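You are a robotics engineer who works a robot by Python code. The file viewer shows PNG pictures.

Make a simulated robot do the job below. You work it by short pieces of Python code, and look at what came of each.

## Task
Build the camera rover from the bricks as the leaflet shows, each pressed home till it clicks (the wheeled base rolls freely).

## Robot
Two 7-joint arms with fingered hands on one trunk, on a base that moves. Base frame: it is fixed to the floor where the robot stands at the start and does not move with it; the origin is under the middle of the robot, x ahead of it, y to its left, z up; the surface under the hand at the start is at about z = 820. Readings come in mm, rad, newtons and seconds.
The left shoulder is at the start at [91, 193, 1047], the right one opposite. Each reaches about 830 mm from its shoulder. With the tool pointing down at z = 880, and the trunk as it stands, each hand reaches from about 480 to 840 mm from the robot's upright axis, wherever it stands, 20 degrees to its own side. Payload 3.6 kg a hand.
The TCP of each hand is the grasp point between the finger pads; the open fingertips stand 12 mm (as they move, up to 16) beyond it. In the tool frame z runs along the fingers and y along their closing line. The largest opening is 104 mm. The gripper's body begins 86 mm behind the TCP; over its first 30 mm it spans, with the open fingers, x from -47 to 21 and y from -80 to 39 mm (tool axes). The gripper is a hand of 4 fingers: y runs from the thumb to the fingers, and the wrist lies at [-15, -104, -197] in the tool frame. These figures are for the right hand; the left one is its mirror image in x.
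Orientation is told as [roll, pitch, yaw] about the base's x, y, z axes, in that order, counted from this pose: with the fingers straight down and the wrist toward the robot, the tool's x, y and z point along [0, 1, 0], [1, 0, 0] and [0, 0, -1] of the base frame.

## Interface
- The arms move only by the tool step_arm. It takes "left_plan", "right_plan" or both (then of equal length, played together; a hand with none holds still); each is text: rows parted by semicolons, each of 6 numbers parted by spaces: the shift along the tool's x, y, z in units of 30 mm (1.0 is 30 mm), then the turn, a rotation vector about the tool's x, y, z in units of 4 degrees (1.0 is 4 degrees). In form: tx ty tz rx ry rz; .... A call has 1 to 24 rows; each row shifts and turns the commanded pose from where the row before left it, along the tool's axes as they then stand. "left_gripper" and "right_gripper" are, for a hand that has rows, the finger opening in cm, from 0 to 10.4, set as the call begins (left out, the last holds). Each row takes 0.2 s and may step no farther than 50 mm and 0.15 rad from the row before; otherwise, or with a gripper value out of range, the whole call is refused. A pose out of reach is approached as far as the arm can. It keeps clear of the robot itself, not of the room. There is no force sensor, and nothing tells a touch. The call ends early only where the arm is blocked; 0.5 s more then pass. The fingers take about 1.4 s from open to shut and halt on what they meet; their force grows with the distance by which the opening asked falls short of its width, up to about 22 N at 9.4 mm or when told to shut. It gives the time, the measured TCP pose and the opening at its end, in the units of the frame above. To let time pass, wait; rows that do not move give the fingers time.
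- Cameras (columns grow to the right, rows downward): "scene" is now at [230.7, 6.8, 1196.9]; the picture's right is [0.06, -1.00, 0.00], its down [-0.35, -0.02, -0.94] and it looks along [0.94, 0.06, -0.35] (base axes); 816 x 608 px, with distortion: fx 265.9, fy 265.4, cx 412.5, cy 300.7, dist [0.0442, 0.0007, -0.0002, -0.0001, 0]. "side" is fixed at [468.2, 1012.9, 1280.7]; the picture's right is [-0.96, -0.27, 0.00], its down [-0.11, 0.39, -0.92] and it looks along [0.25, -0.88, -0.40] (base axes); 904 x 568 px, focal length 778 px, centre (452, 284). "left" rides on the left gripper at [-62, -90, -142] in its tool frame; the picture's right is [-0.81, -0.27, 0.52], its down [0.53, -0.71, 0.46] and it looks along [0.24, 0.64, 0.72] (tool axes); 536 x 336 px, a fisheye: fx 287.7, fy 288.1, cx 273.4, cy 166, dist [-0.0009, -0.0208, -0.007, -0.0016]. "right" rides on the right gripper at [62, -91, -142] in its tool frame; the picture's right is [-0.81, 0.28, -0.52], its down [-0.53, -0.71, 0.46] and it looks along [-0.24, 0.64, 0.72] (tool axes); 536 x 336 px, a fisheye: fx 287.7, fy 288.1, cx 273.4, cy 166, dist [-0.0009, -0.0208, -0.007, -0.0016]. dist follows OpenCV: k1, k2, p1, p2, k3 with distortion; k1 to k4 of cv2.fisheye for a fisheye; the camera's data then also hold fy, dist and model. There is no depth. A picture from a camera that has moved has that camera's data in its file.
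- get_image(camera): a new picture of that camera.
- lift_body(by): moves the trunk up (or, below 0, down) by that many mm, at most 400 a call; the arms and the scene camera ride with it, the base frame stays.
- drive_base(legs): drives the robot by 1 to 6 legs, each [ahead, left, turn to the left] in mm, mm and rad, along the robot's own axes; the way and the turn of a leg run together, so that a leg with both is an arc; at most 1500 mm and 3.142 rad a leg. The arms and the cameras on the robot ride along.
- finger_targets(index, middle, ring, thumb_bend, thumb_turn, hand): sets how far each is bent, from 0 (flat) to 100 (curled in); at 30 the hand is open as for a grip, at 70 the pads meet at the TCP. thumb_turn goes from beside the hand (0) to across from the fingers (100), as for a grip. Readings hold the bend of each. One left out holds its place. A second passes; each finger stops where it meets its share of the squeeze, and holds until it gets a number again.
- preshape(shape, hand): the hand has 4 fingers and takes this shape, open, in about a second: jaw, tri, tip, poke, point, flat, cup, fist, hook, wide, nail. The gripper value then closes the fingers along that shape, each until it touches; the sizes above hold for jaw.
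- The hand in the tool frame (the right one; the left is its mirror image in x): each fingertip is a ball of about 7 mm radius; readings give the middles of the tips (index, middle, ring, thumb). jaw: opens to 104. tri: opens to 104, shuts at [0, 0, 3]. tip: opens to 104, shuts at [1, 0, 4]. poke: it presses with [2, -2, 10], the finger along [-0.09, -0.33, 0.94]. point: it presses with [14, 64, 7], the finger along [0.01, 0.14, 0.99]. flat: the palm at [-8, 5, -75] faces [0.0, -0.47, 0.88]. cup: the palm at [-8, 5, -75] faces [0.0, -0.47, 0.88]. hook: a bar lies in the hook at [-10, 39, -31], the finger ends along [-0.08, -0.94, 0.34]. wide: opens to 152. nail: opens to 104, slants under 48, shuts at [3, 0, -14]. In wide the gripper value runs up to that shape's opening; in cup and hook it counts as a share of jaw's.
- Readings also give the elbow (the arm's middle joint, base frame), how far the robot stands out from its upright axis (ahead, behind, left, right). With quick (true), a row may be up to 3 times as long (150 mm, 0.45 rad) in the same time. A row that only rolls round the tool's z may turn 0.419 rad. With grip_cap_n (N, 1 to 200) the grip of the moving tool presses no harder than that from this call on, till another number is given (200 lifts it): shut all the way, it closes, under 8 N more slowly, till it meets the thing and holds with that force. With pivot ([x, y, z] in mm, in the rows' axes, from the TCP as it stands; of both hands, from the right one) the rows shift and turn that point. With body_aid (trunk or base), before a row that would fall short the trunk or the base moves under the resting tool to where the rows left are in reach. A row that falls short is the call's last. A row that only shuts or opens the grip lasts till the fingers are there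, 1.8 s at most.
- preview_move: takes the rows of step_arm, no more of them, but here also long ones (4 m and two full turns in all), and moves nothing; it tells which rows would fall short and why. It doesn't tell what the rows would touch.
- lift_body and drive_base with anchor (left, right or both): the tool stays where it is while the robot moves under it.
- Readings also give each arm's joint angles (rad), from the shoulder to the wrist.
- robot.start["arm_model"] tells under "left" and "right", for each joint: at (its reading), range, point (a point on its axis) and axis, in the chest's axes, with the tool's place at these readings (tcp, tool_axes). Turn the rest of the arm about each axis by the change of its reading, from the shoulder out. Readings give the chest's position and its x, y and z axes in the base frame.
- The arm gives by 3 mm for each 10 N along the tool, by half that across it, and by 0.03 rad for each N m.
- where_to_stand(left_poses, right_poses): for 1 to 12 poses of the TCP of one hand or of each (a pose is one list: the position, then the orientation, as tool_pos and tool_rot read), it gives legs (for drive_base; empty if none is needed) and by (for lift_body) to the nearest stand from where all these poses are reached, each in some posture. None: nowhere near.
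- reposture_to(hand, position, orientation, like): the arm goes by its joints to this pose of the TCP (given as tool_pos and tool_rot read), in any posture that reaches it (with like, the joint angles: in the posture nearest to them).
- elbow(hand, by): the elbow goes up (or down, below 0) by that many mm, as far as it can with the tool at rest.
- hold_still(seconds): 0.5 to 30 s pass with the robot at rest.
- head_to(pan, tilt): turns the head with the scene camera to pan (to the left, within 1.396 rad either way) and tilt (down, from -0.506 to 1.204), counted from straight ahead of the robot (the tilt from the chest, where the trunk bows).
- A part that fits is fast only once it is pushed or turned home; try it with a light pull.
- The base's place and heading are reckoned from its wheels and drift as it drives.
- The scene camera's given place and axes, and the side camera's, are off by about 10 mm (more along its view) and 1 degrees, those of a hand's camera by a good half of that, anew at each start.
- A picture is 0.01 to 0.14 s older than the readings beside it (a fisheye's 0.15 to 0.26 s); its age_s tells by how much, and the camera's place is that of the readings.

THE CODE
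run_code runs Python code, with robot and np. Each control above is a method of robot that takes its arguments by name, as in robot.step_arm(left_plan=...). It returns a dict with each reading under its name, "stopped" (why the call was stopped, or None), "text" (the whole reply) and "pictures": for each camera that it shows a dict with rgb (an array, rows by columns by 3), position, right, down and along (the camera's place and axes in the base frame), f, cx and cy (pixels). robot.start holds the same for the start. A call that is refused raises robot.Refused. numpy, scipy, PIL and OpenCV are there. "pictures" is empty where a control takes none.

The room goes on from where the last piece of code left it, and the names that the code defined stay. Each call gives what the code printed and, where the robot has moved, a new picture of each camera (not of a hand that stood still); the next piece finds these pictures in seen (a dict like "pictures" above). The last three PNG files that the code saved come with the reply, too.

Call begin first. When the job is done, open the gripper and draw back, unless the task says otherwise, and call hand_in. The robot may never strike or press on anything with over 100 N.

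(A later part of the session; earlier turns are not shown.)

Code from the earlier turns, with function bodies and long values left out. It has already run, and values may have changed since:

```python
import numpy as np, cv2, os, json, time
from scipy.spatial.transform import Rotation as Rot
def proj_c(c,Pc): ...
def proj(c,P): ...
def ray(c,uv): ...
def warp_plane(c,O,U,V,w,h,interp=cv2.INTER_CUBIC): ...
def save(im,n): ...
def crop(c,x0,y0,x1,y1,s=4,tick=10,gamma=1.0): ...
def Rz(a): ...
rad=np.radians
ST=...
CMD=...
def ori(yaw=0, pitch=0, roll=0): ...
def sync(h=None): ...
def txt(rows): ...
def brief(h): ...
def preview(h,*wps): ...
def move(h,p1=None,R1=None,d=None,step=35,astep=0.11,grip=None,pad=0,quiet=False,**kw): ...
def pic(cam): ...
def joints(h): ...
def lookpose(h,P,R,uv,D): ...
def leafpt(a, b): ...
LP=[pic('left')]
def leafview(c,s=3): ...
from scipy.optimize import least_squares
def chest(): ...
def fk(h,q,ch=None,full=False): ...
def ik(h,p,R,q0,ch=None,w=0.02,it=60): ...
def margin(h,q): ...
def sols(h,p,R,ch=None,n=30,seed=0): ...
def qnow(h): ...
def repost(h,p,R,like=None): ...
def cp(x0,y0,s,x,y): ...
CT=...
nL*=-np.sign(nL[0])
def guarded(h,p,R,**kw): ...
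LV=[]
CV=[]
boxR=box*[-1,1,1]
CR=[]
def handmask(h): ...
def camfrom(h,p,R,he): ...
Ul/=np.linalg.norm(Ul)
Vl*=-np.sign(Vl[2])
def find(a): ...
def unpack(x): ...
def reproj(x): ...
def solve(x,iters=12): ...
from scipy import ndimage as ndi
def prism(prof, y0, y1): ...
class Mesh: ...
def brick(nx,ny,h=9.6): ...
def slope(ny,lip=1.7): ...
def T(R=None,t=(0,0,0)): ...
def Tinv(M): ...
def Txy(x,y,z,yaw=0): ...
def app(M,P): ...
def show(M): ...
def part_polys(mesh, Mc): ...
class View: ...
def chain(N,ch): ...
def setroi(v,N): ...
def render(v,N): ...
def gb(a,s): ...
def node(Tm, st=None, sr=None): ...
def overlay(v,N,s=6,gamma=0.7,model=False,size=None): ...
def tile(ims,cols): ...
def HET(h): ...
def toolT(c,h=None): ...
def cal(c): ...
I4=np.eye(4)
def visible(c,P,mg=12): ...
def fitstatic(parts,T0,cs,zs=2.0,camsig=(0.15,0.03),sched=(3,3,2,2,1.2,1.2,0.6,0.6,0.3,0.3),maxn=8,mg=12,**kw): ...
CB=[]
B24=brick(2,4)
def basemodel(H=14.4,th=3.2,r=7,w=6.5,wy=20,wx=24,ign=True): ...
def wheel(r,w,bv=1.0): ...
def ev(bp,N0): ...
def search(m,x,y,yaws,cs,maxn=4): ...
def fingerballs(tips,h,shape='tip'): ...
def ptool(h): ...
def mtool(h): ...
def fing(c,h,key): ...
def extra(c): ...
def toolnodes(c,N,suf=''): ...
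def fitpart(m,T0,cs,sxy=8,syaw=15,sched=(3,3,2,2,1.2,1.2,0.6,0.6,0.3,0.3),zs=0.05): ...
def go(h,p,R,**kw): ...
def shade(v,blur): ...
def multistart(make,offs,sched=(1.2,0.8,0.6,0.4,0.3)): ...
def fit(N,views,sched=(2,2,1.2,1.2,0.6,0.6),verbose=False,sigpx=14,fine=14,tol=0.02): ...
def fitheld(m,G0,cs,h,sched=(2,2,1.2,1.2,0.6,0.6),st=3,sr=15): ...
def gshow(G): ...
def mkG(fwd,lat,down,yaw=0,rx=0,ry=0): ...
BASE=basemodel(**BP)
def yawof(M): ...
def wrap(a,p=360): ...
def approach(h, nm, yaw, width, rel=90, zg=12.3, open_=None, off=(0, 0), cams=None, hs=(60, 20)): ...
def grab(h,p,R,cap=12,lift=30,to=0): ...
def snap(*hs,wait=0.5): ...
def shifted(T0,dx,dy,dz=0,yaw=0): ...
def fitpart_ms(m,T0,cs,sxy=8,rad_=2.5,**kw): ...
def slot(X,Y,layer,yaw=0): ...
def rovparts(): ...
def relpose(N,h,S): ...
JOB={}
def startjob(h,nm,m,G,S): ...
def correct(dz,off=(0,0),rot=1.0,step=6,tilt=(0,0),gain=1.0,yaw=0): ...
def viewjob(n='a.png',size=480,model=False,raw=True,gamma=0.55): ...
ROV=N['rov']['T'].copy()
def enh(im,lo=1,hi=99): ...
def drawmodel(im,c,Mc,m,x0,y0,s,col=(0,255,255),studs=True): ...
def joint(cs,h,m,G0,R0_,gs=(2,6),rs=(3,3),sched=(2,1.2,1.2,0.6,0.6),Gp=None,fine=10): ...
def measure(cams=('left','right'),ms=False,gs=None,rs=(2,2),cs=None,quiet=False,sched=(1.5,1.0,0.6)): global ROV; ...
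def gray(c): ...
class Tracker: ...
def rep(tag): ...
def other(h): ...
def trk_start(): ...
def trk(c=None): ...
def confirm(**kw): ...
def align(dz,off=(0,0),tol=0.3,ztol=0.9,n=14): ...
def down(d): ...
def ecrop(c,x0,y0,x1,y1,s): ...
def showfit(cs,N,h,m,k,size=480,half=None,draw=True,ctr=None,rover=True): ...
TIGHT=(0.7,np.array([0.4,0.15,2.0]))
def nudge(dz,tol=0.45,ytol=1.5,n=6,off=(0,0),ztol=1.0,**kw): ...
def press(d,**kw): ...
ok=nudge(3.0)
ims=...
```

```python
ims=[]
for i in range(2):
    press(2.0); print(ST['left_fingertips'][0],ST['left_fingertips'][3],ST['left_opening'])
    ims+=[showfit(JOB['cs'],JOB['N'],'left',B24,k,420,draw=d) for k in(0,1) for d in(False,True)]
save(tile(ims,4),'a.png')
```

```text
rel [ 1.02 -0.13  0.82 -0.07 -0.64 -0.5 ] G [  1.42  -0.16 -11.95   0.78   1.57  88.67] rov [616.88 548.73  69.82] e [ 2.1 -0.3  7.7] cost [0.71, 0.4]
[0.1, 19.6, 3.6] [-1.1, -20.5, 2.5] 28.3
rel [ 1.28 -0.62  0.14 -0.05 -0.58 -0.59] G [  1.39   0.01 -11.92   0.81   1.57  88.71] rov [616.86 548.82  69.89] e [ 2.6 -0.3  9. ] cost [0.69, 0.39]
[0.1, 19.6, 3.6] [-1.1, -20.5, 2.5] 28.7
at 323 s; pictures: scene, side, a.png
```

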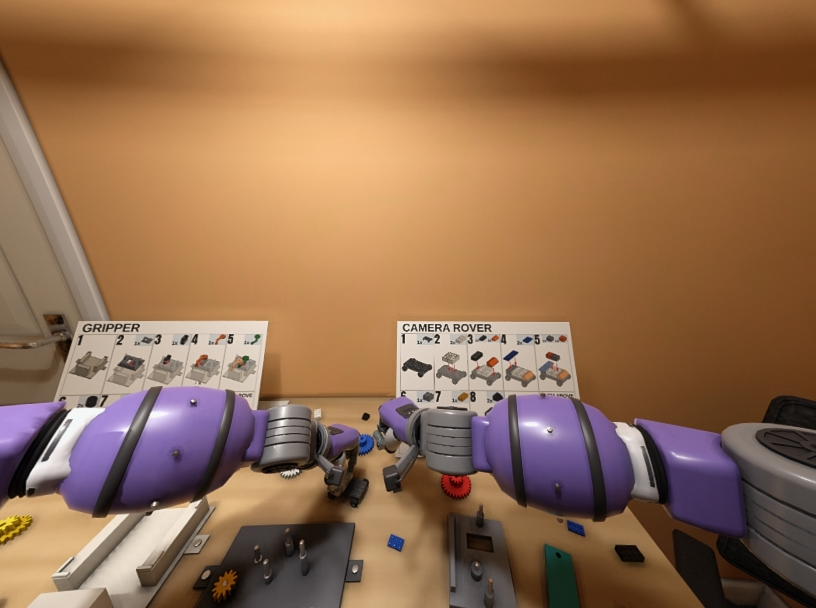

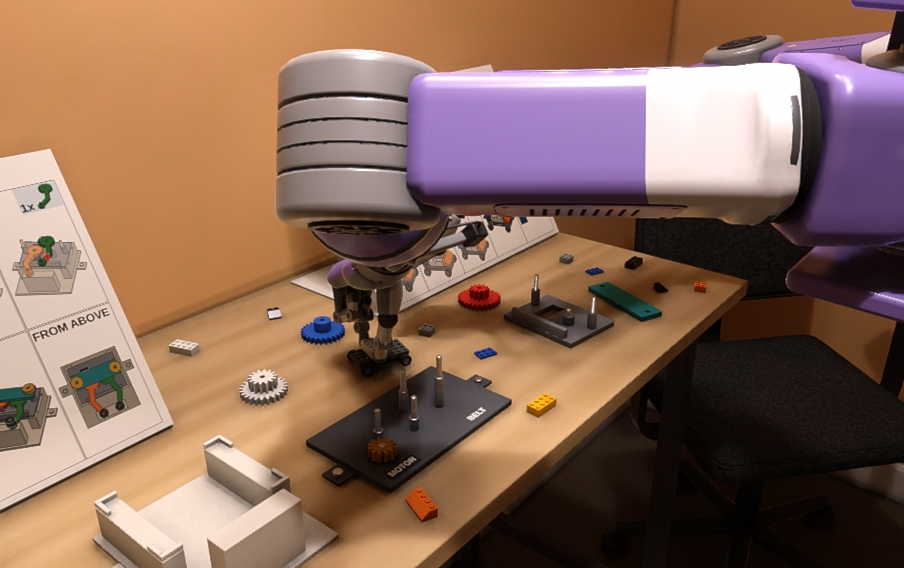

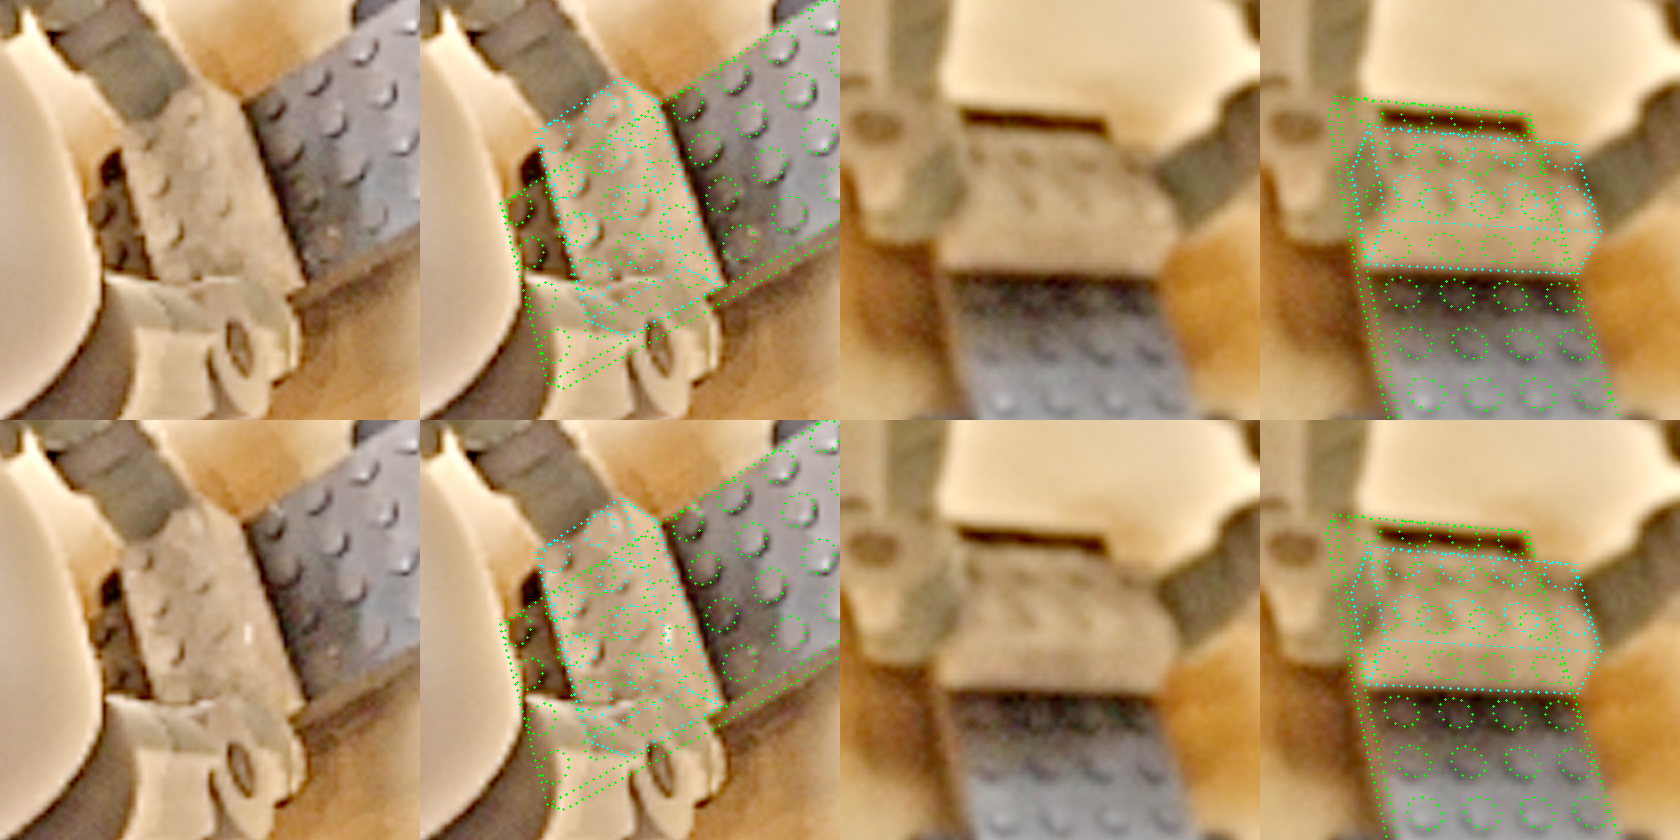

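```python
def joint_free(cs,h,m,G0,R0_,**kw):
    N={'rov':node(R0_,[2,2,3],[2,2,2])}; toolnodes(cs[0],N); N['g']=node(G0,1.5,np.array([0.4,0.15,2])); objs=[(['rov'],rovparts()),([h,'g'],[(m,I4)])]
    vs=[View(c,[c['name'],HET(c['name'])],objs,fing(c,'left','left')+fing(c,'right','right'),extra=extra(c),pad=12,S=3) for c in cs]
    cost=fit(N,vs,(3,2,2,1.2,1.2,0.6),fine=10); return N,vs,cost
move('left',d=[0,0,8],step=2,quiet=True); measure(gs=(1.5,TIGHT[1])); c0=JOB['cs']
move('left',d=[0,0,4],step=2); cs=snap('left','right')
N,vs,cost=joint_free(cs,'left',B24,JOB['G'],ROV); print(show(N['rov']['T']),show(relpose(N,'left',JOB['S'])),gshow(N['g']['T']))
save(tile([ecrop(c[1],95,135,205,255,4) for c in(c0,cs)]+[ecrop(c[0],245,160,365,280,4) for c in(c0,cs)],4),'a.png')
```

```text
rel [ 0.72  0.55  1.52 -0.06 -0.56  1.66] G [  1.21  -1.1  -11.72   0.71   1.56  90.78] rov [616.73 549.34  69.82] e [1.8 1.  2.2] cost [0.66, 0.43]
left [616.8 559.9 849.7] [  2.1  -0.7 -19.3] err [ 0.5  2.1 -0.9] [-0.07  0.23 -0.23] open 26.5 stop None t 325.8
[617.3  549.72 818.04  -1.44  -0.12  69.76] [ 0.82  2.75  5.67  1.56 -0.38  0.05] [  0.22  -1.42 -10.54   0.77   1.58  89.12]
at 326 s; pictures: scene, left, side, a.png
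```

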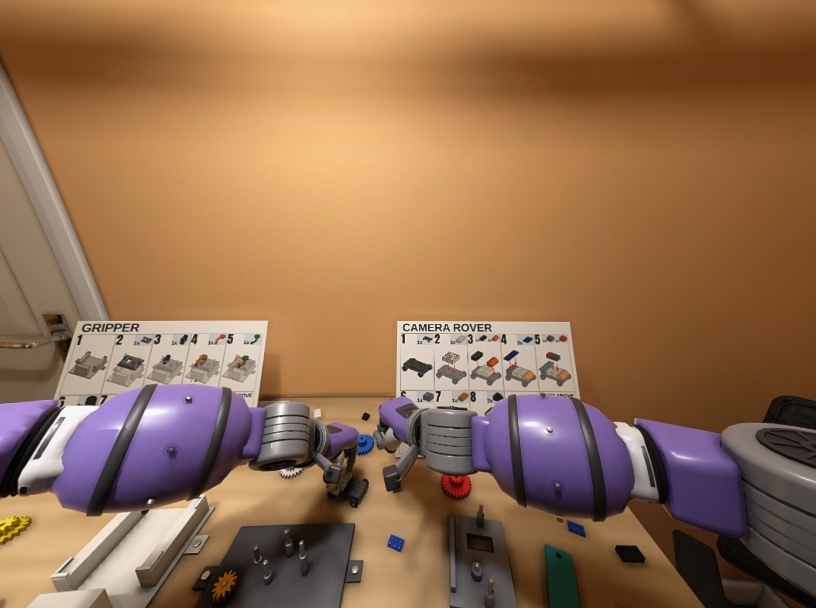

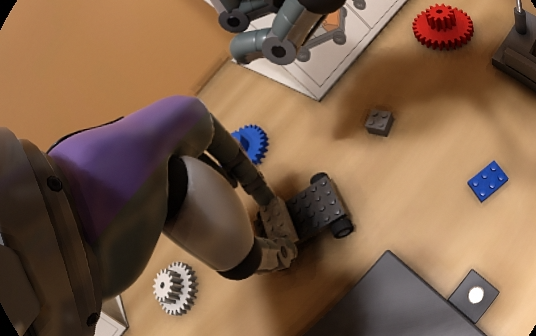

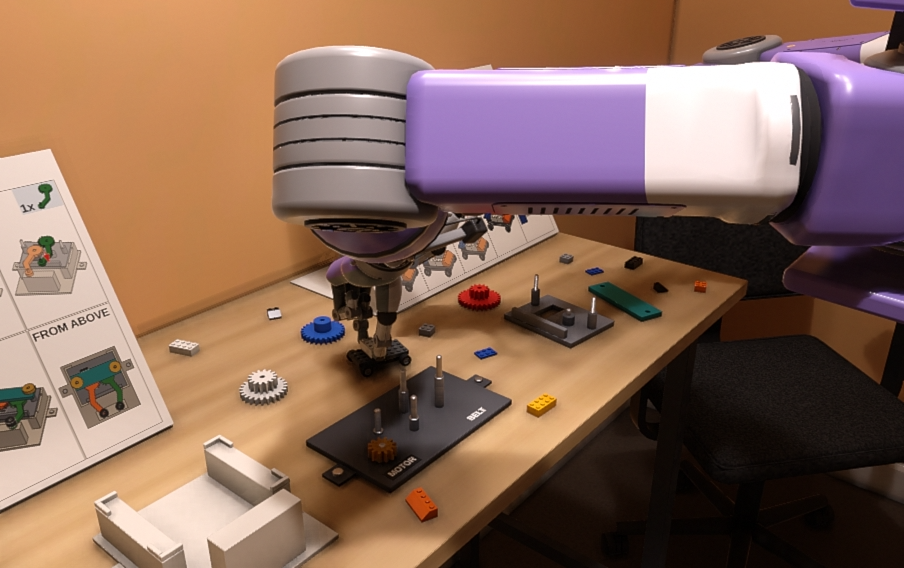

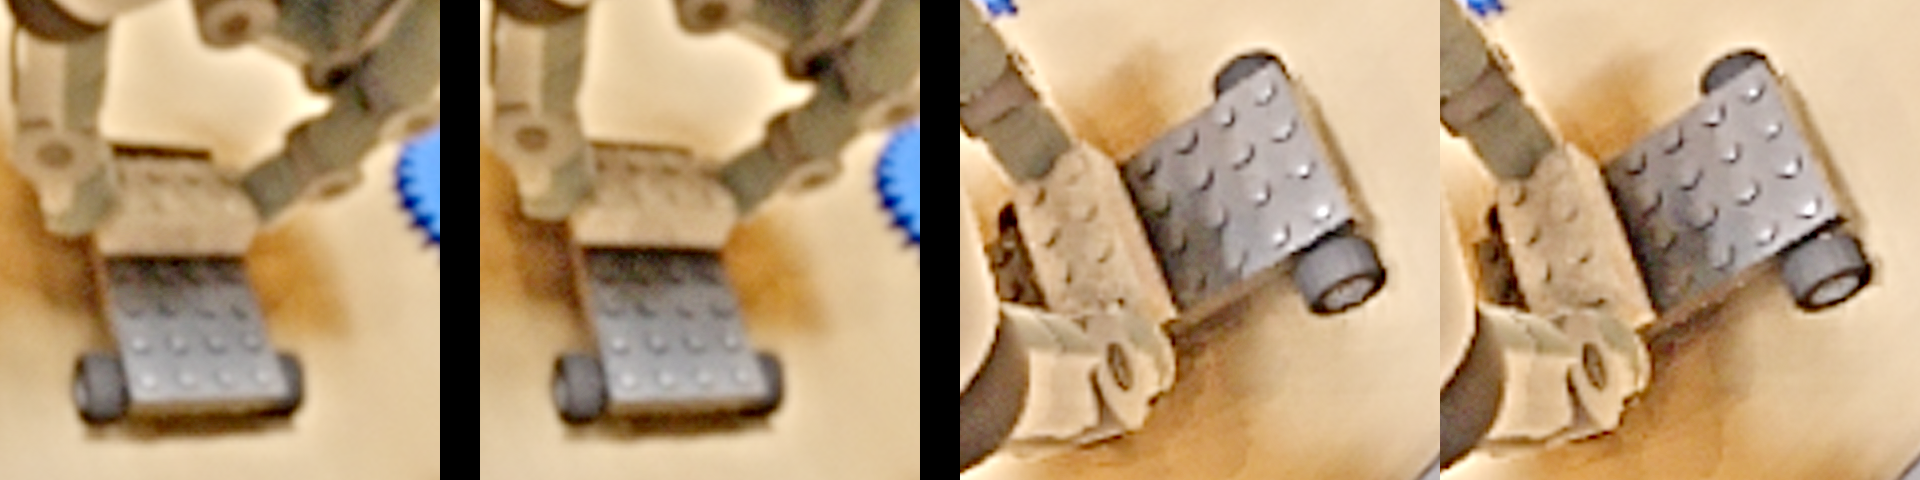

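```python
def esf(c,A,B,wd=5):
    # slanted-edge profile along the straight 3D line A-B
    cc=cal(c); ts=np.linspace(0,1,400); U=proj(cc,np.outer(1-ts,A)+np.outer(ts,B)); g=c['rgb'].astype(float)[...,0]
    x0,y0=np.floor(U.min(0)-8).astype(int); x1,y1=np.ceil(U.max(0)+8).astype(int); jj,ii=np.meshgrid(np.arange(x0,x1),np.arange(y0,y1)); Q=np.stack([jj.ravel(),ii.ravel()],1)
    D=np.linalg.norm(Q[:,None]-U[None],axis=2); k=D.argmin(1); ok=(k>2)&(k<397); tg=np.gradient(U,axis=0); tg/=np.linalg.norm(tg,axis=1,keepdims=True)
    d=((Q-U[k])*np.stack([-tg[k,1],tg[k,0]],1)).sum(1); ok&=np.abs(d)<wd+2; d=d[ok]; t=ts[k[ok]]-0.5; v=g[Q[ok,1],Q[ok,0]]
    from scipy.special import erf
    out=[]
    for gam in(1,1.6,2.2):
        def mdl(x):
            s=0.5*(1+erf((d-x[0]-x[1]*t)/(x[2]*2**.5))); return (np.maximum(x[3]+x[5]*t,1)**gam*(1-s)+np.maximum(x[4]+x[6]*t,1)**gam*s)**(1/gam)
        r=least_squares(lambda x:mdl(x)-v,[0,0,1,v[d<-3].mean(),v[d>3].mean(),0,0]); out.append((gam,round(np.sqrt((r.fun**2).mean()),2),r.x[[0,2,3,4]].round(2)))
    dd=d-r.x[0]-r.x[1]*t; b=np.arange(-4,4.1,0.5); print(c['name'],out); print('   ',[int(v[np.abs(dd-x)<0.25].mean()) for x in b])
for c in [CV[0],CV[5],CB[2]]:
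    try: esf(c,[555.5,530,827],[555.5,570,827])
    except Exception as e: print(e)
for c in [CR[0],CR[3],CR[4],CR[7]]:
    try: esf(c,[555.5,530,827],[555.5,580,827])
    except Exception as e: print(e)
```

```text
left [(1, np.float64(4.88), array([  0.38,   0.65,  85.72, 171.3 ])), (1.6, np.float64(4.87), array([  0.46,   0.65,  85.74, 171.34])), (2.2, np.float64(4.85), array([  0.54,   0.65,  85.76, 171.37]))]
    [86, 85, 85, 85, 84, 85, 91, 111, 138, 156, 164, 165, 166, 167, 167, 169, 171]
left [(1, np.float64(4.67), array([  0.27,   0.73,  59.57, 126.77])), (1.6, np.float64(4.65), array([  0.37,   0.73,  59.58, 126.84])), (2.2, np.float64(4.62), array([  0.46,   0.73,  59.59, 126.91]))]
    [59, 60, 58, 59, 57, 59, 65, 82, 103, 114, 117, 118, 119, 121, 124, 127, 129]
left [(1, np.float64(10.99), array([  0.1 ,   0.37, 107.17, 182.64])), (1.6, np.float64(10.98), array([  0.14,   0.37, 107.17, 182.67])), (2.2, np.float64(10.97), array([  0.17,   0.37, 107.16, 182.7 ]))]
    [115, 115, 115, 108, 91, 77, 83, 115, 152, 171, 173, 173, 173, 175, 177, 180, 183]
right [(1, np.float64(2.42), array([  0.22,   1.27,  79.06, 166.22])), (1.6, np.float64(2.36), array([  0.38,   1.26,  79.12, 166.31])), (2.2, np.float64(2.31), array([  0.54,   1.24,  79.17, 166.4 ]))]
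    [79, 79, 80, 81, 84, 93, 105, 119, 134, 144, 152, 156, 159, 161, 163, 163, 165]
right [(1, np.float64(2.1), array([  0.27,   1.31,  71.48, 152.12])), (1.6, np.float64(2.05), array([  0.44,   1.3 ,  71.54, 152.21])), (2.2, np.float64(2.0), array([  0.61,   1.29,  71.6 , 152.29]))]
    [71, 71, 72, 74, 77, 85, 96, 109, 121, 131, 138, 143, 145, 147, 148, 150, 152]
right [(1, np.float64(1.88), array([  0.21,   1.23,  72.39, 155.42])), (1.6, np.float64(1.83), array([  0.37,   1.22,  72.45, 155.49])), (2.2, np.float64(1.79), array([  0.53,   1.2 ,  72.5 , 155.56]))]
    [72, 73, 73, 74, 78, 84, 96, 109, 123, 134, 143, 147, 151, 151, 153, 153, 155]
right [(1, np.float64(2.17), array([  0.78,   1.35,  81.36, 157.27])), (1.6, np.float64(2.1), array([  0.94,   1.35,  81.4 , 157.37])), (2.2, np.float64(2.04), array([  1.1 ,   1.34,  81.44, 157.46]))]
    [82, 81, 81, 83, 86, 94, 105, 118, 128, 137, 143, 147, 150, 153, 154, 156, 157]
at 326 s; pictures: none, as the robot has not moved
```

```python
ref=cal(LV[0]); s_=3
O=CT['TL']+Ul*5+Vl*5
tex=warp_plane(ref,O+Ul*100,Ul/s_,Vl/s_,130*s_,75*s_)[...,0].astype(np.float32)
def gtest(c):
    cc=cal(c); jj,ii=np.meshgrid(np.arange(tex.shape[1]),np.arange(tex.shape[0]))
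    obs=warp_plane(cc,O+Ul*100,Ul/s_,Vl/s_,130*s_,75*s_)[...,0].astype(np.float32)
    W=np.eye(3,dtype=np.float32); 
    for sg in(8,4,2): _,W=cv2.findTransformECC(gb(obs,sg),gb(tex,np.hypot(sg,4)),W,cv2.MOTION_HOMOGRAPHY,(3,100,1e-6),None,1)
    U=proj(cc,O+Ul*100+np.array([[0,0],[130,0],[0,75],[130,75]])@np.array([Ul,Vl])); x0,y0=np.floor(U.min(0)).astype(int); x1,y1=np.ceil(U.max(0)).astype(int); S=6
    jj,ii=np.meshgrid((np.arange((x1-x0)*S)+0.5)/S-0.5+x0,(np.arange((y1-y0)*S)+0.5)/S-0.5+y0); d=ray(cc,np.stack([jj.ravel(),ii.ravel()],1)); t=((O-cc['position'])@nL)/(d@nL); P=cc['position']+d*t[:,None]-(O+Ul*100)
    q=np.stack([P@Ul*s_,P@Vl*s_,np.ones(len(P))],1)@W.T; q=(q[:,:2]/q[:,2:]).astype(np.float32).reshape(*jj.shape,2)
    hi=cv2.remap(tex,q[...,0],q[...,1],cv2.INTER_LINEAR,borderValue=0); ok=ndi.binary_erosion(cv2.resize((hi>0).astype(np.float32),(x1-x0,y1-y0),interpolation=cv2.INTER_AREA)>0.999,iterations=3)
    I=c['rgb'][y0:y1,x0:x1,0].astype(float); out=[]; yy,xx=np.mgrid[:y1-y0,:x1-x0]
    for gam in(1,1.5,2.2):
        best=[]
        for sg in np.arange(0.2,1.6,0.1):
            m=cv2.resize(gb(hi**gam,sg*S),(x1-x0,y1-y0),interpolation=cv2.INTER_AREA)**(1/gam); A=np.stack([m,m*xx,m*yy,np.ones_like(m)],-1)[ok]
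            co=np.linalg.lstsq(A,I[ok],rcond=None)[0]; best.append((round(float(np.std(A@co-I[ok])),2),round(float(sg),1),round(float(co[3]))))
        out.append((gam,min(best)))
    print(c['name'],ok.sum(),out)
for c in [CR[6],CR[9],CR[2],CR[5],CV[3],LP[2]]:
    try: gtest(c)
    except Exception as e: print(str(e)[:60])
save(tex,'a.png')
```

```text
OpenCV(4.12.0) /io/opencv/modules/video/src/ecc.cpp:589: err
right 3302 [(1, (13.9, 0.9, 37)), (1.5, (14.09, 0.8, 32)), (2.2, (14.64, 0.8, 17))]
right 1966 [(1, (20.21, 0.7, 71)), (1.5, (20.63, 0.6, 70)), (2.2, (21.18, 0.5, 69))]
boolean index did not match indexed array along axis 0; size
boolean index did not match indexed array along axis 0; size
left 2517 [(1, (6.85, 0.3, -8)), (1.5, (7.19, 0.3, -17)), (2.2, (8.59, 0.3, -30))]
at 326 s; pictures: a.png
```

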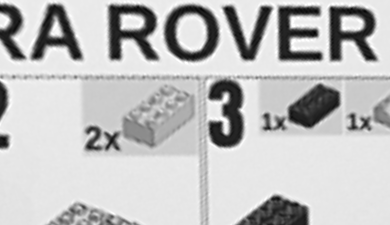

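```python
_vi=View.__init__
def _init(s,c,*a,**k):
    _vi(s,c,*a,**k); s.psf={'left':0.45,'right':1.1}.get(c['name'],0.5)
View.__init__=_init
move('left',d=[0,0,25],step=8,quiet=True)
Ro=ori(32,-25); po=lookpose('right',[617,552,842],Ro,(140,200),200); B=po+boxR@Ro.T; print(po,'leaf clear',((B-CT['TL'])@nL).min(),B[:,2].min())
go('right',po,Ro,step=8)
def regrip_measure(n=2,dz=-8):
    JOB.pop('Gref',None); Gs=[]
    for i in range(n):
        if i: move(JOB['h'],d=[0,0,dz],quiet=True)
        measure(sched=(3,2,2,1.2,1.2,0.6),gs=(2,4)); Gs.append(JOB['G'].copy())
    JOB['Gref']=T(Rot.from_matrix([g[:3,:3] for g in Gs]).mean().as_matrix(),np.mean([g[:3,3] for g in Gs],0)); print('Gref',gshow(JOB['Gref']))
regrip_measure(3,-6)
def fitpic(n='a.png',size=420,half=30):
    save(tile([showfit(JOB['cs'],JOB['N'],JOB['h'],JOB['m'],k,size,draw=d,half=half) for k in range(len(JOB['cs'])) for d in(False,True)],4),n)
fitpic()
```

```text
[656.769 483.551 888.409] leaf clear 22.080050669209083 877.3089360739509
right [657.8 482.4 890.1] [  0.2 -25.3  31.9] err [ 1.1 -1.2  1.7] [ 0.3  -0.19 -0.01] open 0.1 stop None t 328.8
rel [ 0.04  0.74 28.82  0.24  0.18  0.08] G [  1.46  -1.29 -12.17   0.81   2.27  89.44] rov [616.52 548.95  70.05] e [0.9 0.4 1. ] cost [0.58, 0.45]
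rel [-0.02  0.04 23.84  0.34  0.38  0.05] G [  1.13  -1.39 -11.95   0.97   2.59  89.58] rov [617.06 549.19  70.21] e [2.4 0.3 1.8] cost [0.55, 0.45]
rel [-0.88 -0.47 17.46  0.45  0.19 -0.02] G [  1.29  -1.17 -12.24   1.07   2.23  89.6 ] rov [616.26 549.25  70.31] e [ 1.6 -0.8  1.7] cost [0.61, 0.39]
Gref [  1.29  -1.28 -12.12   0.95   2.37  89.54]
at 331 s; pictures: scene, right, left, side, a.png
```

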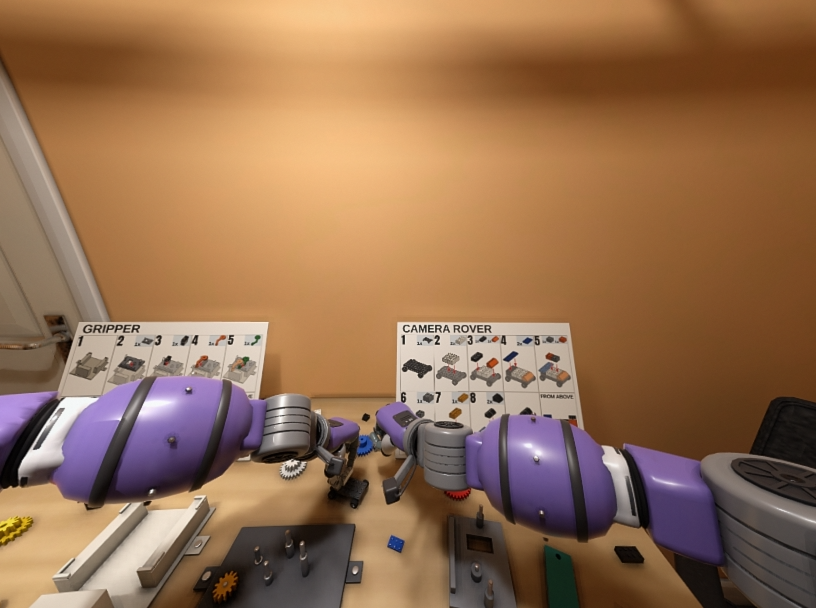

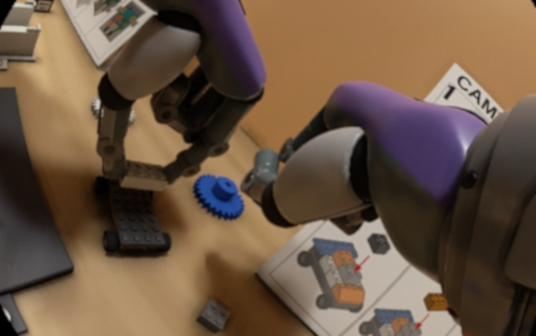

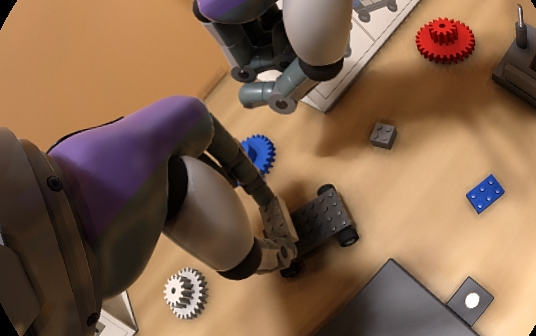

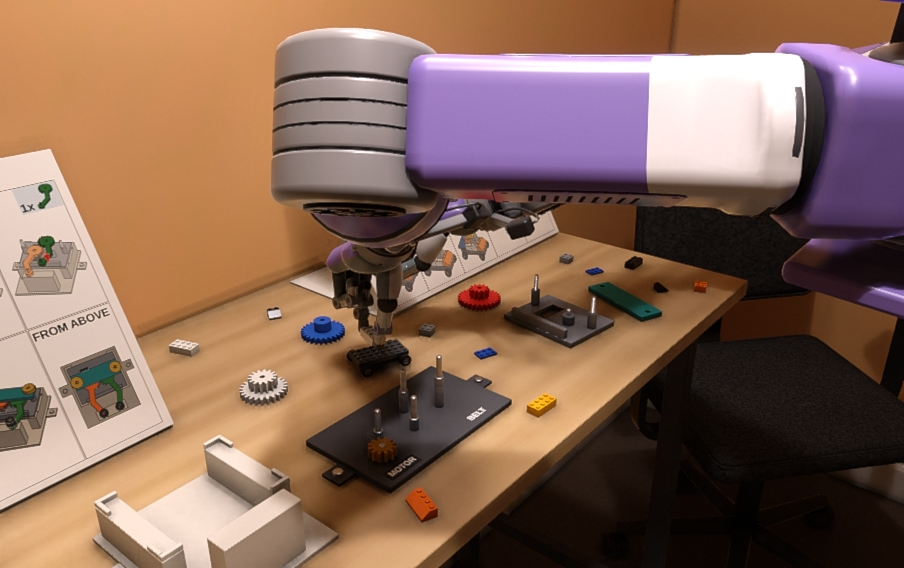

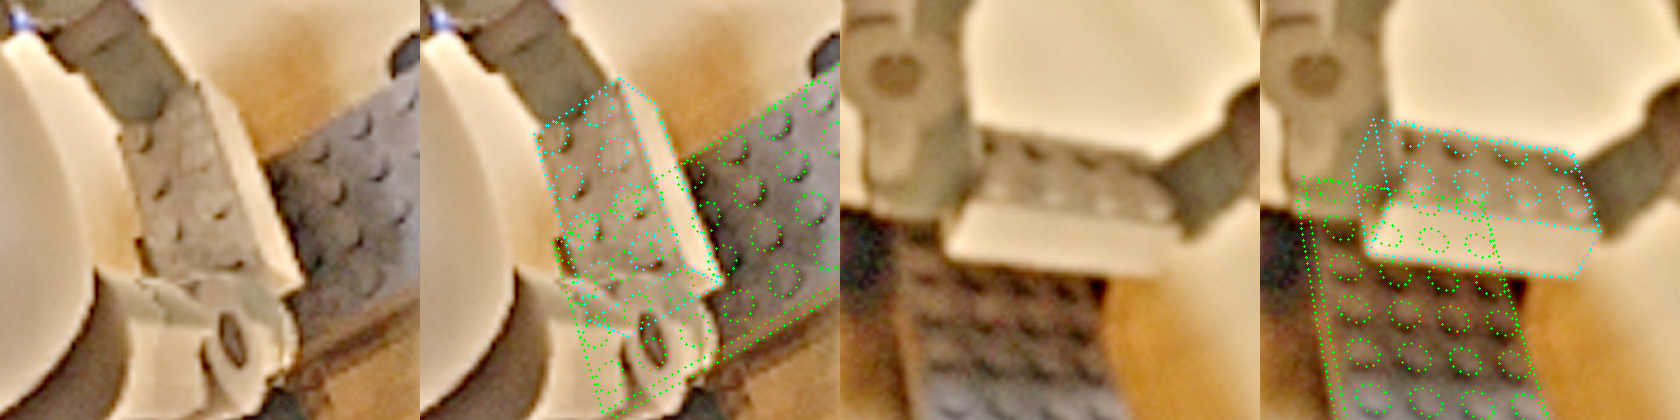

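```python
def slide(dx,dy,dz=0,**kw):
    move(JOB['h'],d=(ROV@JOB['S'])[:3,:3]@[dx,dy,dz],quiet=True,step=10); return measure(**kw)
correct(3.2,rot=0,step=6); measure()
ok=nudge(3.0,off=(-0.2,0),tol=0.4,n=5); print(ok)
press(2.7)
for dy in(1,-1,-1,1): slide(0,dy)
fitpic()
```

```text
rel [ 0.46  1.14  2.69  0.34  0.3  -1.17] G [  0.84  -1.1  -11.42   0.9    2.36  88.32] rov [616.36 549.08  70.19] e [ 1.2 -0.3  0.4] cost [0.58, 0.37]
rel [ 0.27  0.79  2.22  0.38  0.22 -0.39] G [  0.94  -1.04 -11.44   0.93   2.37  88.19] rov [616.54 549.06  70.07] e [ 0.9  0.1 -0.1] cost [0.65, 0.34]
rel [ 0.16  0.28  2.94  0.42  0.24 -0.13] G [  1.23  -1.02 -11.49   0.93   2.37  88.54] rov [615.95 548.45  70.22] e [-0.  -0.1 -0.1] cost [0.67, 0.41]
True
rel [ 0.29  0.84  2.23  0.44  0.16 -0.62] G [  0.98  -1.   -11.33   0.96   2.37  87.95] rov [616.61 548.9   70.  ] e [0.4 0.5 1.7] cost [0.61, 0.37]
rel [0.07 1.77 2.58 0.45 0.16 0.15] G [  1.1   -1.07 -11.08   0.98   2.37  88.48] rov [617.03 548.76  69.76] e [0.7 0.3 1.8] cost [0.63, 0.36]
rel [ 0.31  1.34  2.42  0.4   0.15 -0.25] G [  1.    -0.76 -11.19   0.96   2.38  88.17] rov [616.25 548.26  69.97] e [-0.5 -0.1  1.7] cost [0.68, 0.39]
rel [ 0.25 -0.41  1.44  0.53  0.15 -0.89] G [  1.33  -1.12 -11.74   0.93   2.36  89.53] rov [616.47 546.98  71.92] e [-0.1 -1.2  1.3] cost [0.66, 0.43]
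rel [ 0.21 -0.06  2.18  0.34  0.22 -2.18] G [  1.39  -1.08 -11.44   0.99   2.37  88.83] rov [616.11 548.41  72.34] e [0.  0.  1.7] cost [0.64, 0.43]
at 340 s; pictures: scene, left, side, a.png
```

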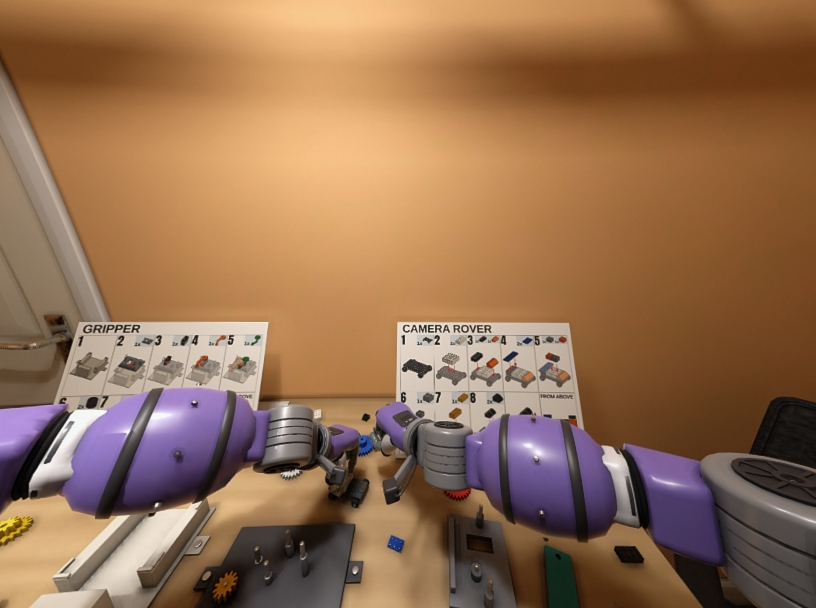

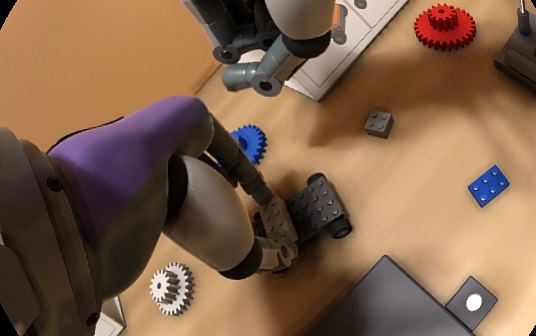

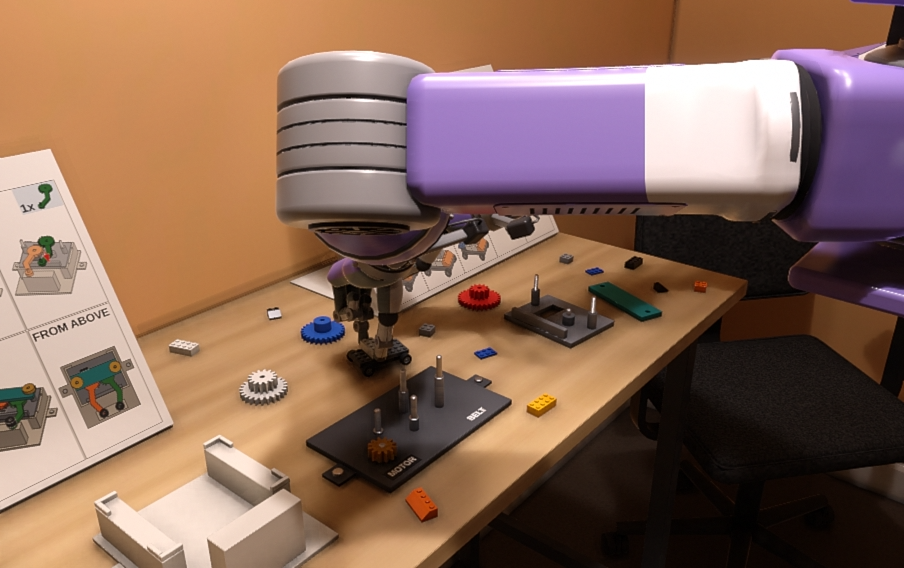

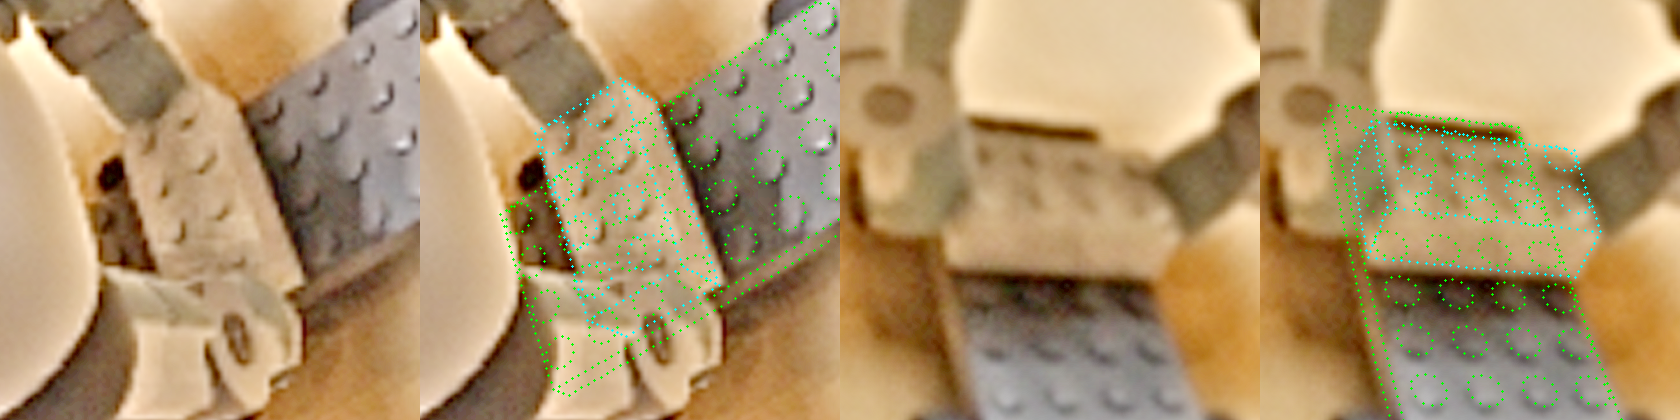

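```python
def camof(c,N):
    M=N[c['name']]['T']@HET(c['name']); d=dict(c); d.update(position=M[:3,3],right=M[:3,0],down=M[:3,1],along=M[:3,2]); return d
def faceview(c,N,F,Xf,yr=(-22,22),zr=(-8,16),s=10):
    # picture rectified on the plane X=Xf of frame F (in the rover frame); columns run along -Y
    W=N['rov']['T']@F; O=app(W,[Xf,yr[1],zr[1]])[0]
    return warp_plane(camof(c,N),O,-W[:3,1]/s,-W[:3,2]/s,int((yr[1]-yr[0])*s),int((zr[1]-zr[0])*s))
def edge(p,lo,hi,sign):
    g=sign*np.gradient(ndi.gaussian_filter1d(p,2)); i=lo+g[lo:hi].argmax(); w=np.maximum(g[i-12:i+13]-0.4*g[i],0); return i-12+(w*np.arange(len(w))).sum()/w.sum()
ims=[]
for j,(cs_,N_) in enumerate(JOB['hist']):
    s=show(relpose(N_,'left',JOB['S']))
    if s[2]>4 or j<4: continue
    out=[]
    for k in(1,0):
        im=faceview(cs_[k],N_,JOB['S'],-7.9,zr=(-8,16)).astype(float).mean(-1); o=app(Tinv(N_['rov']['T']@JOB['S']),camof(cs_[k],N_)['position'])[0]; te=o[2]/(-7.9-o[0])
        zz=[16-edge(im[:,a:b].mean(1),90,200,-1)/10 for a,b in((100,170),(270,320))]; out.append((np.array(zz),te))
    (za,ta),(zb,tb)=out; X=(zb-za)/(tb-ta); Z=za-X*ta
    print(j,s[[0,1,2,5]],'obs',za.round(2),'own',zb.round(2),'-> X',X.round(2),'Z',Z.round(2),round(ta,2),round(tb,2))
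```

```text
6 [ 0.55 -1.06  3.48 -0.51] obs [3.38 3.75] own [4.37 3.84] -> X [0.77 0.07] Z [2.38 3.66] 1.3 2.57
7 [ 0.64 -0.77  1.47  0.4 ] obs [2.57 2.35] own [2.58 2.6 ] -> X [0.  0.2] Z [2.57 2.09] 1.3 2.54
8 [ 1.03 -0.79  1.36  1.33] obs [2.35 3.21] own [1.45 3.25] -> X [-0.71  0.03] Z [3.26 3.16] 1.3 2.58
10 [-1.47  1.61  3.02 -1.4 ] obs [0.78 0.44] own [-0.44 -1.56] -> X [-1.05 -1.7 ] Z [2.12 2.62] 1.28 2.46
11 [-0.91 -0.12  2.57  0.17] obs [0.04 0.58] own [-1.8  -0.28] -> X [-1.49 -0.69] Z [1.96 1.46] 1.28 2.52
12 [-0.72 -0.14  2.37  0.35] obs [0.68 0.6 ] own [-1.56 -0.08] -> X [-1.82 -0.55] Z [3.02 1.31] 1.28 2.51
13 [ 0.35 -0.31  3.59 -0.29] obs [3.21 3.16] own [2.14 3.25] -> X [-0.82  0.07] Z [4.27 3.06] 1.29 2.6
14 [0.41 0.23 1.32 0.65] obs [1.08 1.99] own [0.58 1.91] -> X [-0.4  -0.06] Z [1.59 2.07] 1.29 2.54
15 [ 0.71  0.02  1.16 -0.62] obs [1.92 1.84] own [2.06 1.72] -> X [ 0.11 -0.09] Z [1.78 1.96] 1.28 2.53
16 [ 0.54 -0.04  1.2  -0.33] obs [2.28 2.08] own [2.36 2.  ] -> X [ 0.06 -0.07] Z [2.2  2.17] 1.29 2.52
17 [ 0.85 -0.15  0.87 -0.87] obs [1.94 1.71] own [2.33 1.92] -> X [0.32 0.17] Z [1.53 1.49] 1.29 2.51
18 [ 1.02 -0.13  0.82 -0.5 ] obs [1.91 1.46] own [2.26 1.84] -> X [0.3  0.32] Z [1.52 1.05] 1.29 2.48
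19 [ 1.28 -0.62  0.14 -0.59] obs [1.96 1.79] own [2.39 2.92] -> X [0.36 0.94] Z [1.49 0.57] 1.29 2.49
20 [0.72 0.55 1.52 1.66] obs [1.71 2.8 ] own [1.74 4.49] -> X [0.03 1.37] Z [1.67 1.03] 1.29 2.52
24 [ 0.46  1.14  2.69 -1.17] obs [2.59 2.76] own [2.99 3.09] -> X [0.27 0.22] Z [2.29 2.52] 1.11 2.57
25 [ 0.27  0.79  2.22 -0.39] obs [1.47 2.2 ] own [1.38 2.31] -> X [-0.07  0.08] Z [1.55 2.11] 1.11 2.48
26 [ 0.16  0.28  2.94 -0.13] obs [2.46 2.58] own [1.85 2.43] -> X [-0.44 -0.11] Z [2.94 2.7 ] 1.11 2.49
27 [ 0.29  0.84  2.23 -0.62] obs [1.47 1.8 ] own [1.59 2.39] -> X [0.09 0.44] Z [1.38 1.31] 1.11 2.47
28 [0.07 1.77 2.58 0.15] obs [1.43 1.98] own [1.59 3.53] -> X [0.12 1.15] Z [1.3  0.71] 1.1 2.45
29 [ 0.31  1.34  2.42 -0.25] obs [1.49 1.89] own [1.83 2.04] -> X [0.26 0.11] Z [1.2  1.77] 1.11 2.45
30 [ 0.25 -0.41  1.44 -0.89] obs [1.57 1.66] own [1.67 1.79] -> X [0.07 0.09] Z [1.49 1.55] 1.15 2.59
31 [ 0.21 -0.06  2.18 -2.18] obs [1.45 1.6 ] own [2.02 1.46] -> X [ 0.38 -0.09] Z [1.02 1.71] 1.14 2.64
at 340 s; pictures: none, as the robot has not moved
```

```python
def enh2(im,s):
    f=np.log(im.astype(np.float32)+8); L=f.mean(-1); f=f-0.7*gb(L,s)[...,None]; a,b=np.percentile(f,[0.5,99.5]); return (255*np.clip((f-a)/(b-a),0,1)).astype(np.uint8)
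def facepic(c,N,F,Xf=-7.9,yr=(-26,26),zr=(-14,22),s=14,w=15.9,hh=9.6):
    im=enh2(faceview(c,N,F,Xf,yr,zr,s),4*s)
    for y in(-w,w):
        for z in np.arange(0,hh+1.8,0.8): cv2.circle(im,(int((yr[1]-y)*s),int((zr[1]-z)*s)),1,(0,0,255),-1)
    for z in(0,1.7,hh,hh+1.7):
        for y in np.arange(-w,w,1.5): cv2.circle(im,(int((yr[1]-y)*s),int((zr[1]-z)*s)),1,(255,0,0) if z in(0,hh) else (0,160,0),-1)
    return im
ims=[]
for j in(16,27,29,31):
    cs_,N_=JOB['hist'][j]; ims.append(facepic(cs_[1],N_,JOB['S']))
save(tile(ims,2),'a.png')
```

```text
at 340 s; pictures: a.png
```

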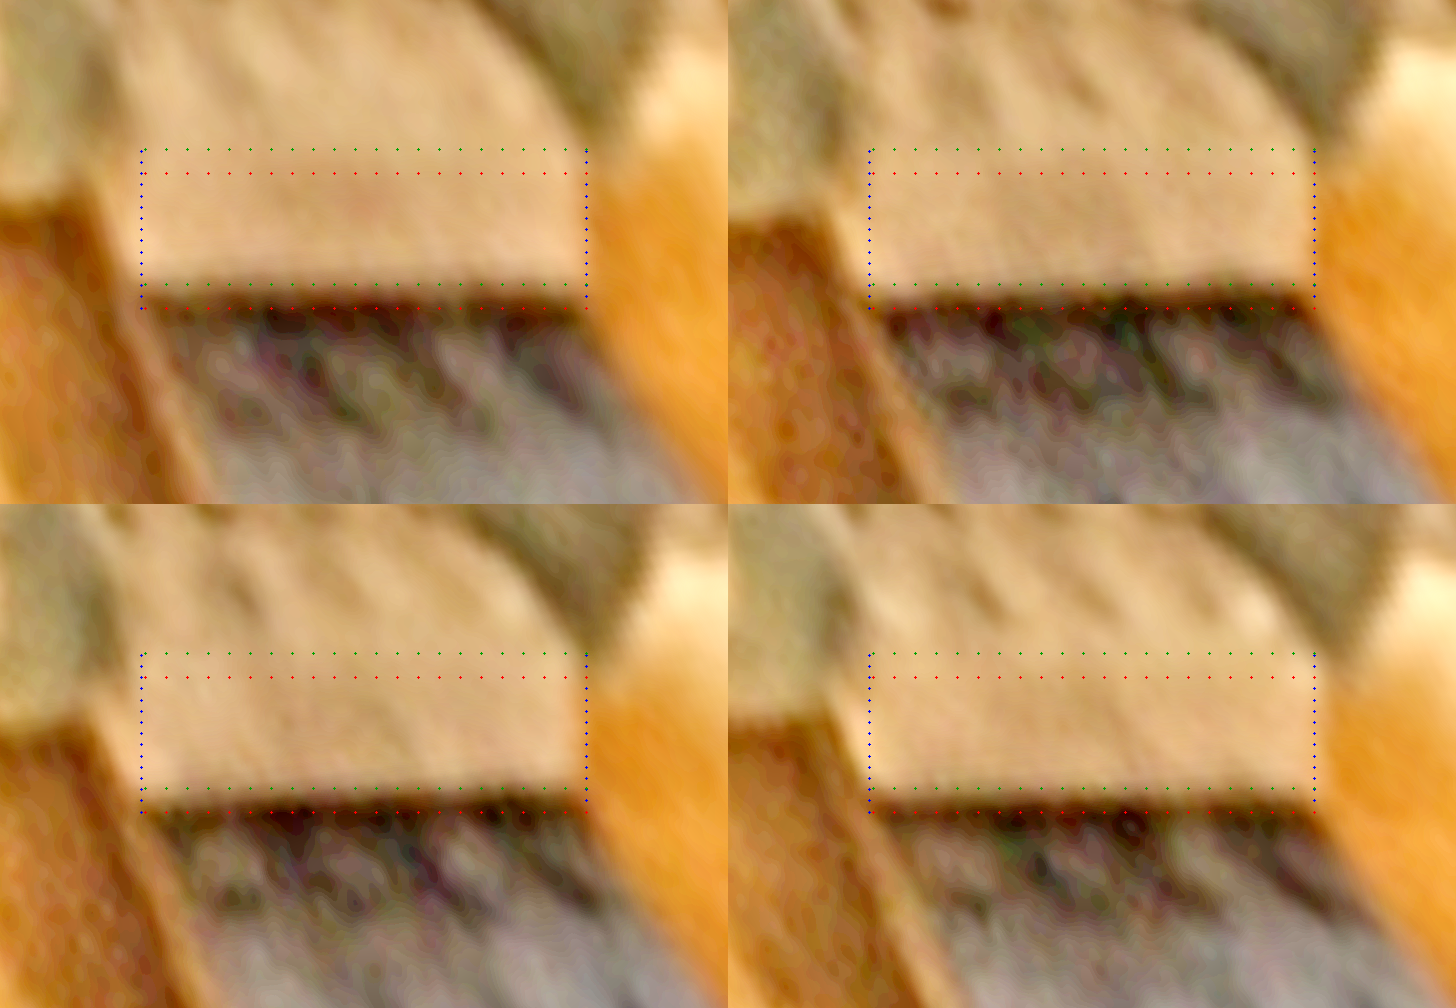

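```python
TIGHT=(np.array([0.7,0.5,0.25]),np.array([0.4,0.15,2.0]))
def atz(z=1.6):
    # slide the estimate along the own camera's ray to a known height
    N=JOB['N']; h=JOB['h']; o=app(Tinv(N['rov']['T']@JOB['S']),(N[h]['T']@HET(h))[:3,3])[0]; p=JOB['rel'][:3,3]; d=(o-p)/(o-p)[2]
    return (p+d*(z-p[2]))[:2]
def land(off=(0,0),tol=0.35,ytol=1.2,tries=6,load=1.3,up=3.0):
    # brick rests lightly on the studs; lift, shift, and land again till it is centred
    h=JOB['h']
    for i in range(tries):
        xy=atz(); yw=show(JOB['rel'])[5]; print('   on studs at',xy.round(2),'yaw',yw)
        e=np.array(off)-xy
        if np.abs(e).max()<tol and abs(yw)<ytol: return True
        move(h,d=[0,0,up],quiet=True)
        R=CMD[h][1] if abs(yw)<ytol*0.6 else Rz(rad(-0.7*yw))@CMD[h][1]
        move(h,d=(ROV@JOB['S'])[:3,:3]@np.r_[e*0.8,0],R1=R,quiet=True); move(h,d=[0,0,-up],quiet=True); measure(quiet=True)
    print('   on studs at',atz().round(2),'yaw',show(JOB['rel'])[5]); return False
print(land(off=(-0.15,0),tries=8)); measure()
```

```text
on studs at [ 0.46 -0.43] yaw -2.18
   on studs at [ 0.38 -0.52] yaw -2.09
   on studs at [ 0.49 -0.29] yaw -1.5
   on studs at [ 0.41 -0.6 ] yaw -1.83
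   on studs at [ 0.4 -0.5] yaw -2.0
   on studs at [ 0.26 -0.45] yaw -1.08
   on studs at [ 0.23 -0.4 ] yaw -1.57
   on studs at [ 0.25 -0.41] yaw -1.62
   on studs at [ 0.29 -0.41] yaw -1.29
False
rel [ 0.45 -0.59  1.12  0.46  0.18 -0.92] G [  1.35  -1.2  -12.17   0.92   2.37  89.34] rov [614.54 547.14  81.21] e [1.3 1.6 1.4] cost [0.65, 0.38]
at 360 s; pictures: scene, left, side
```

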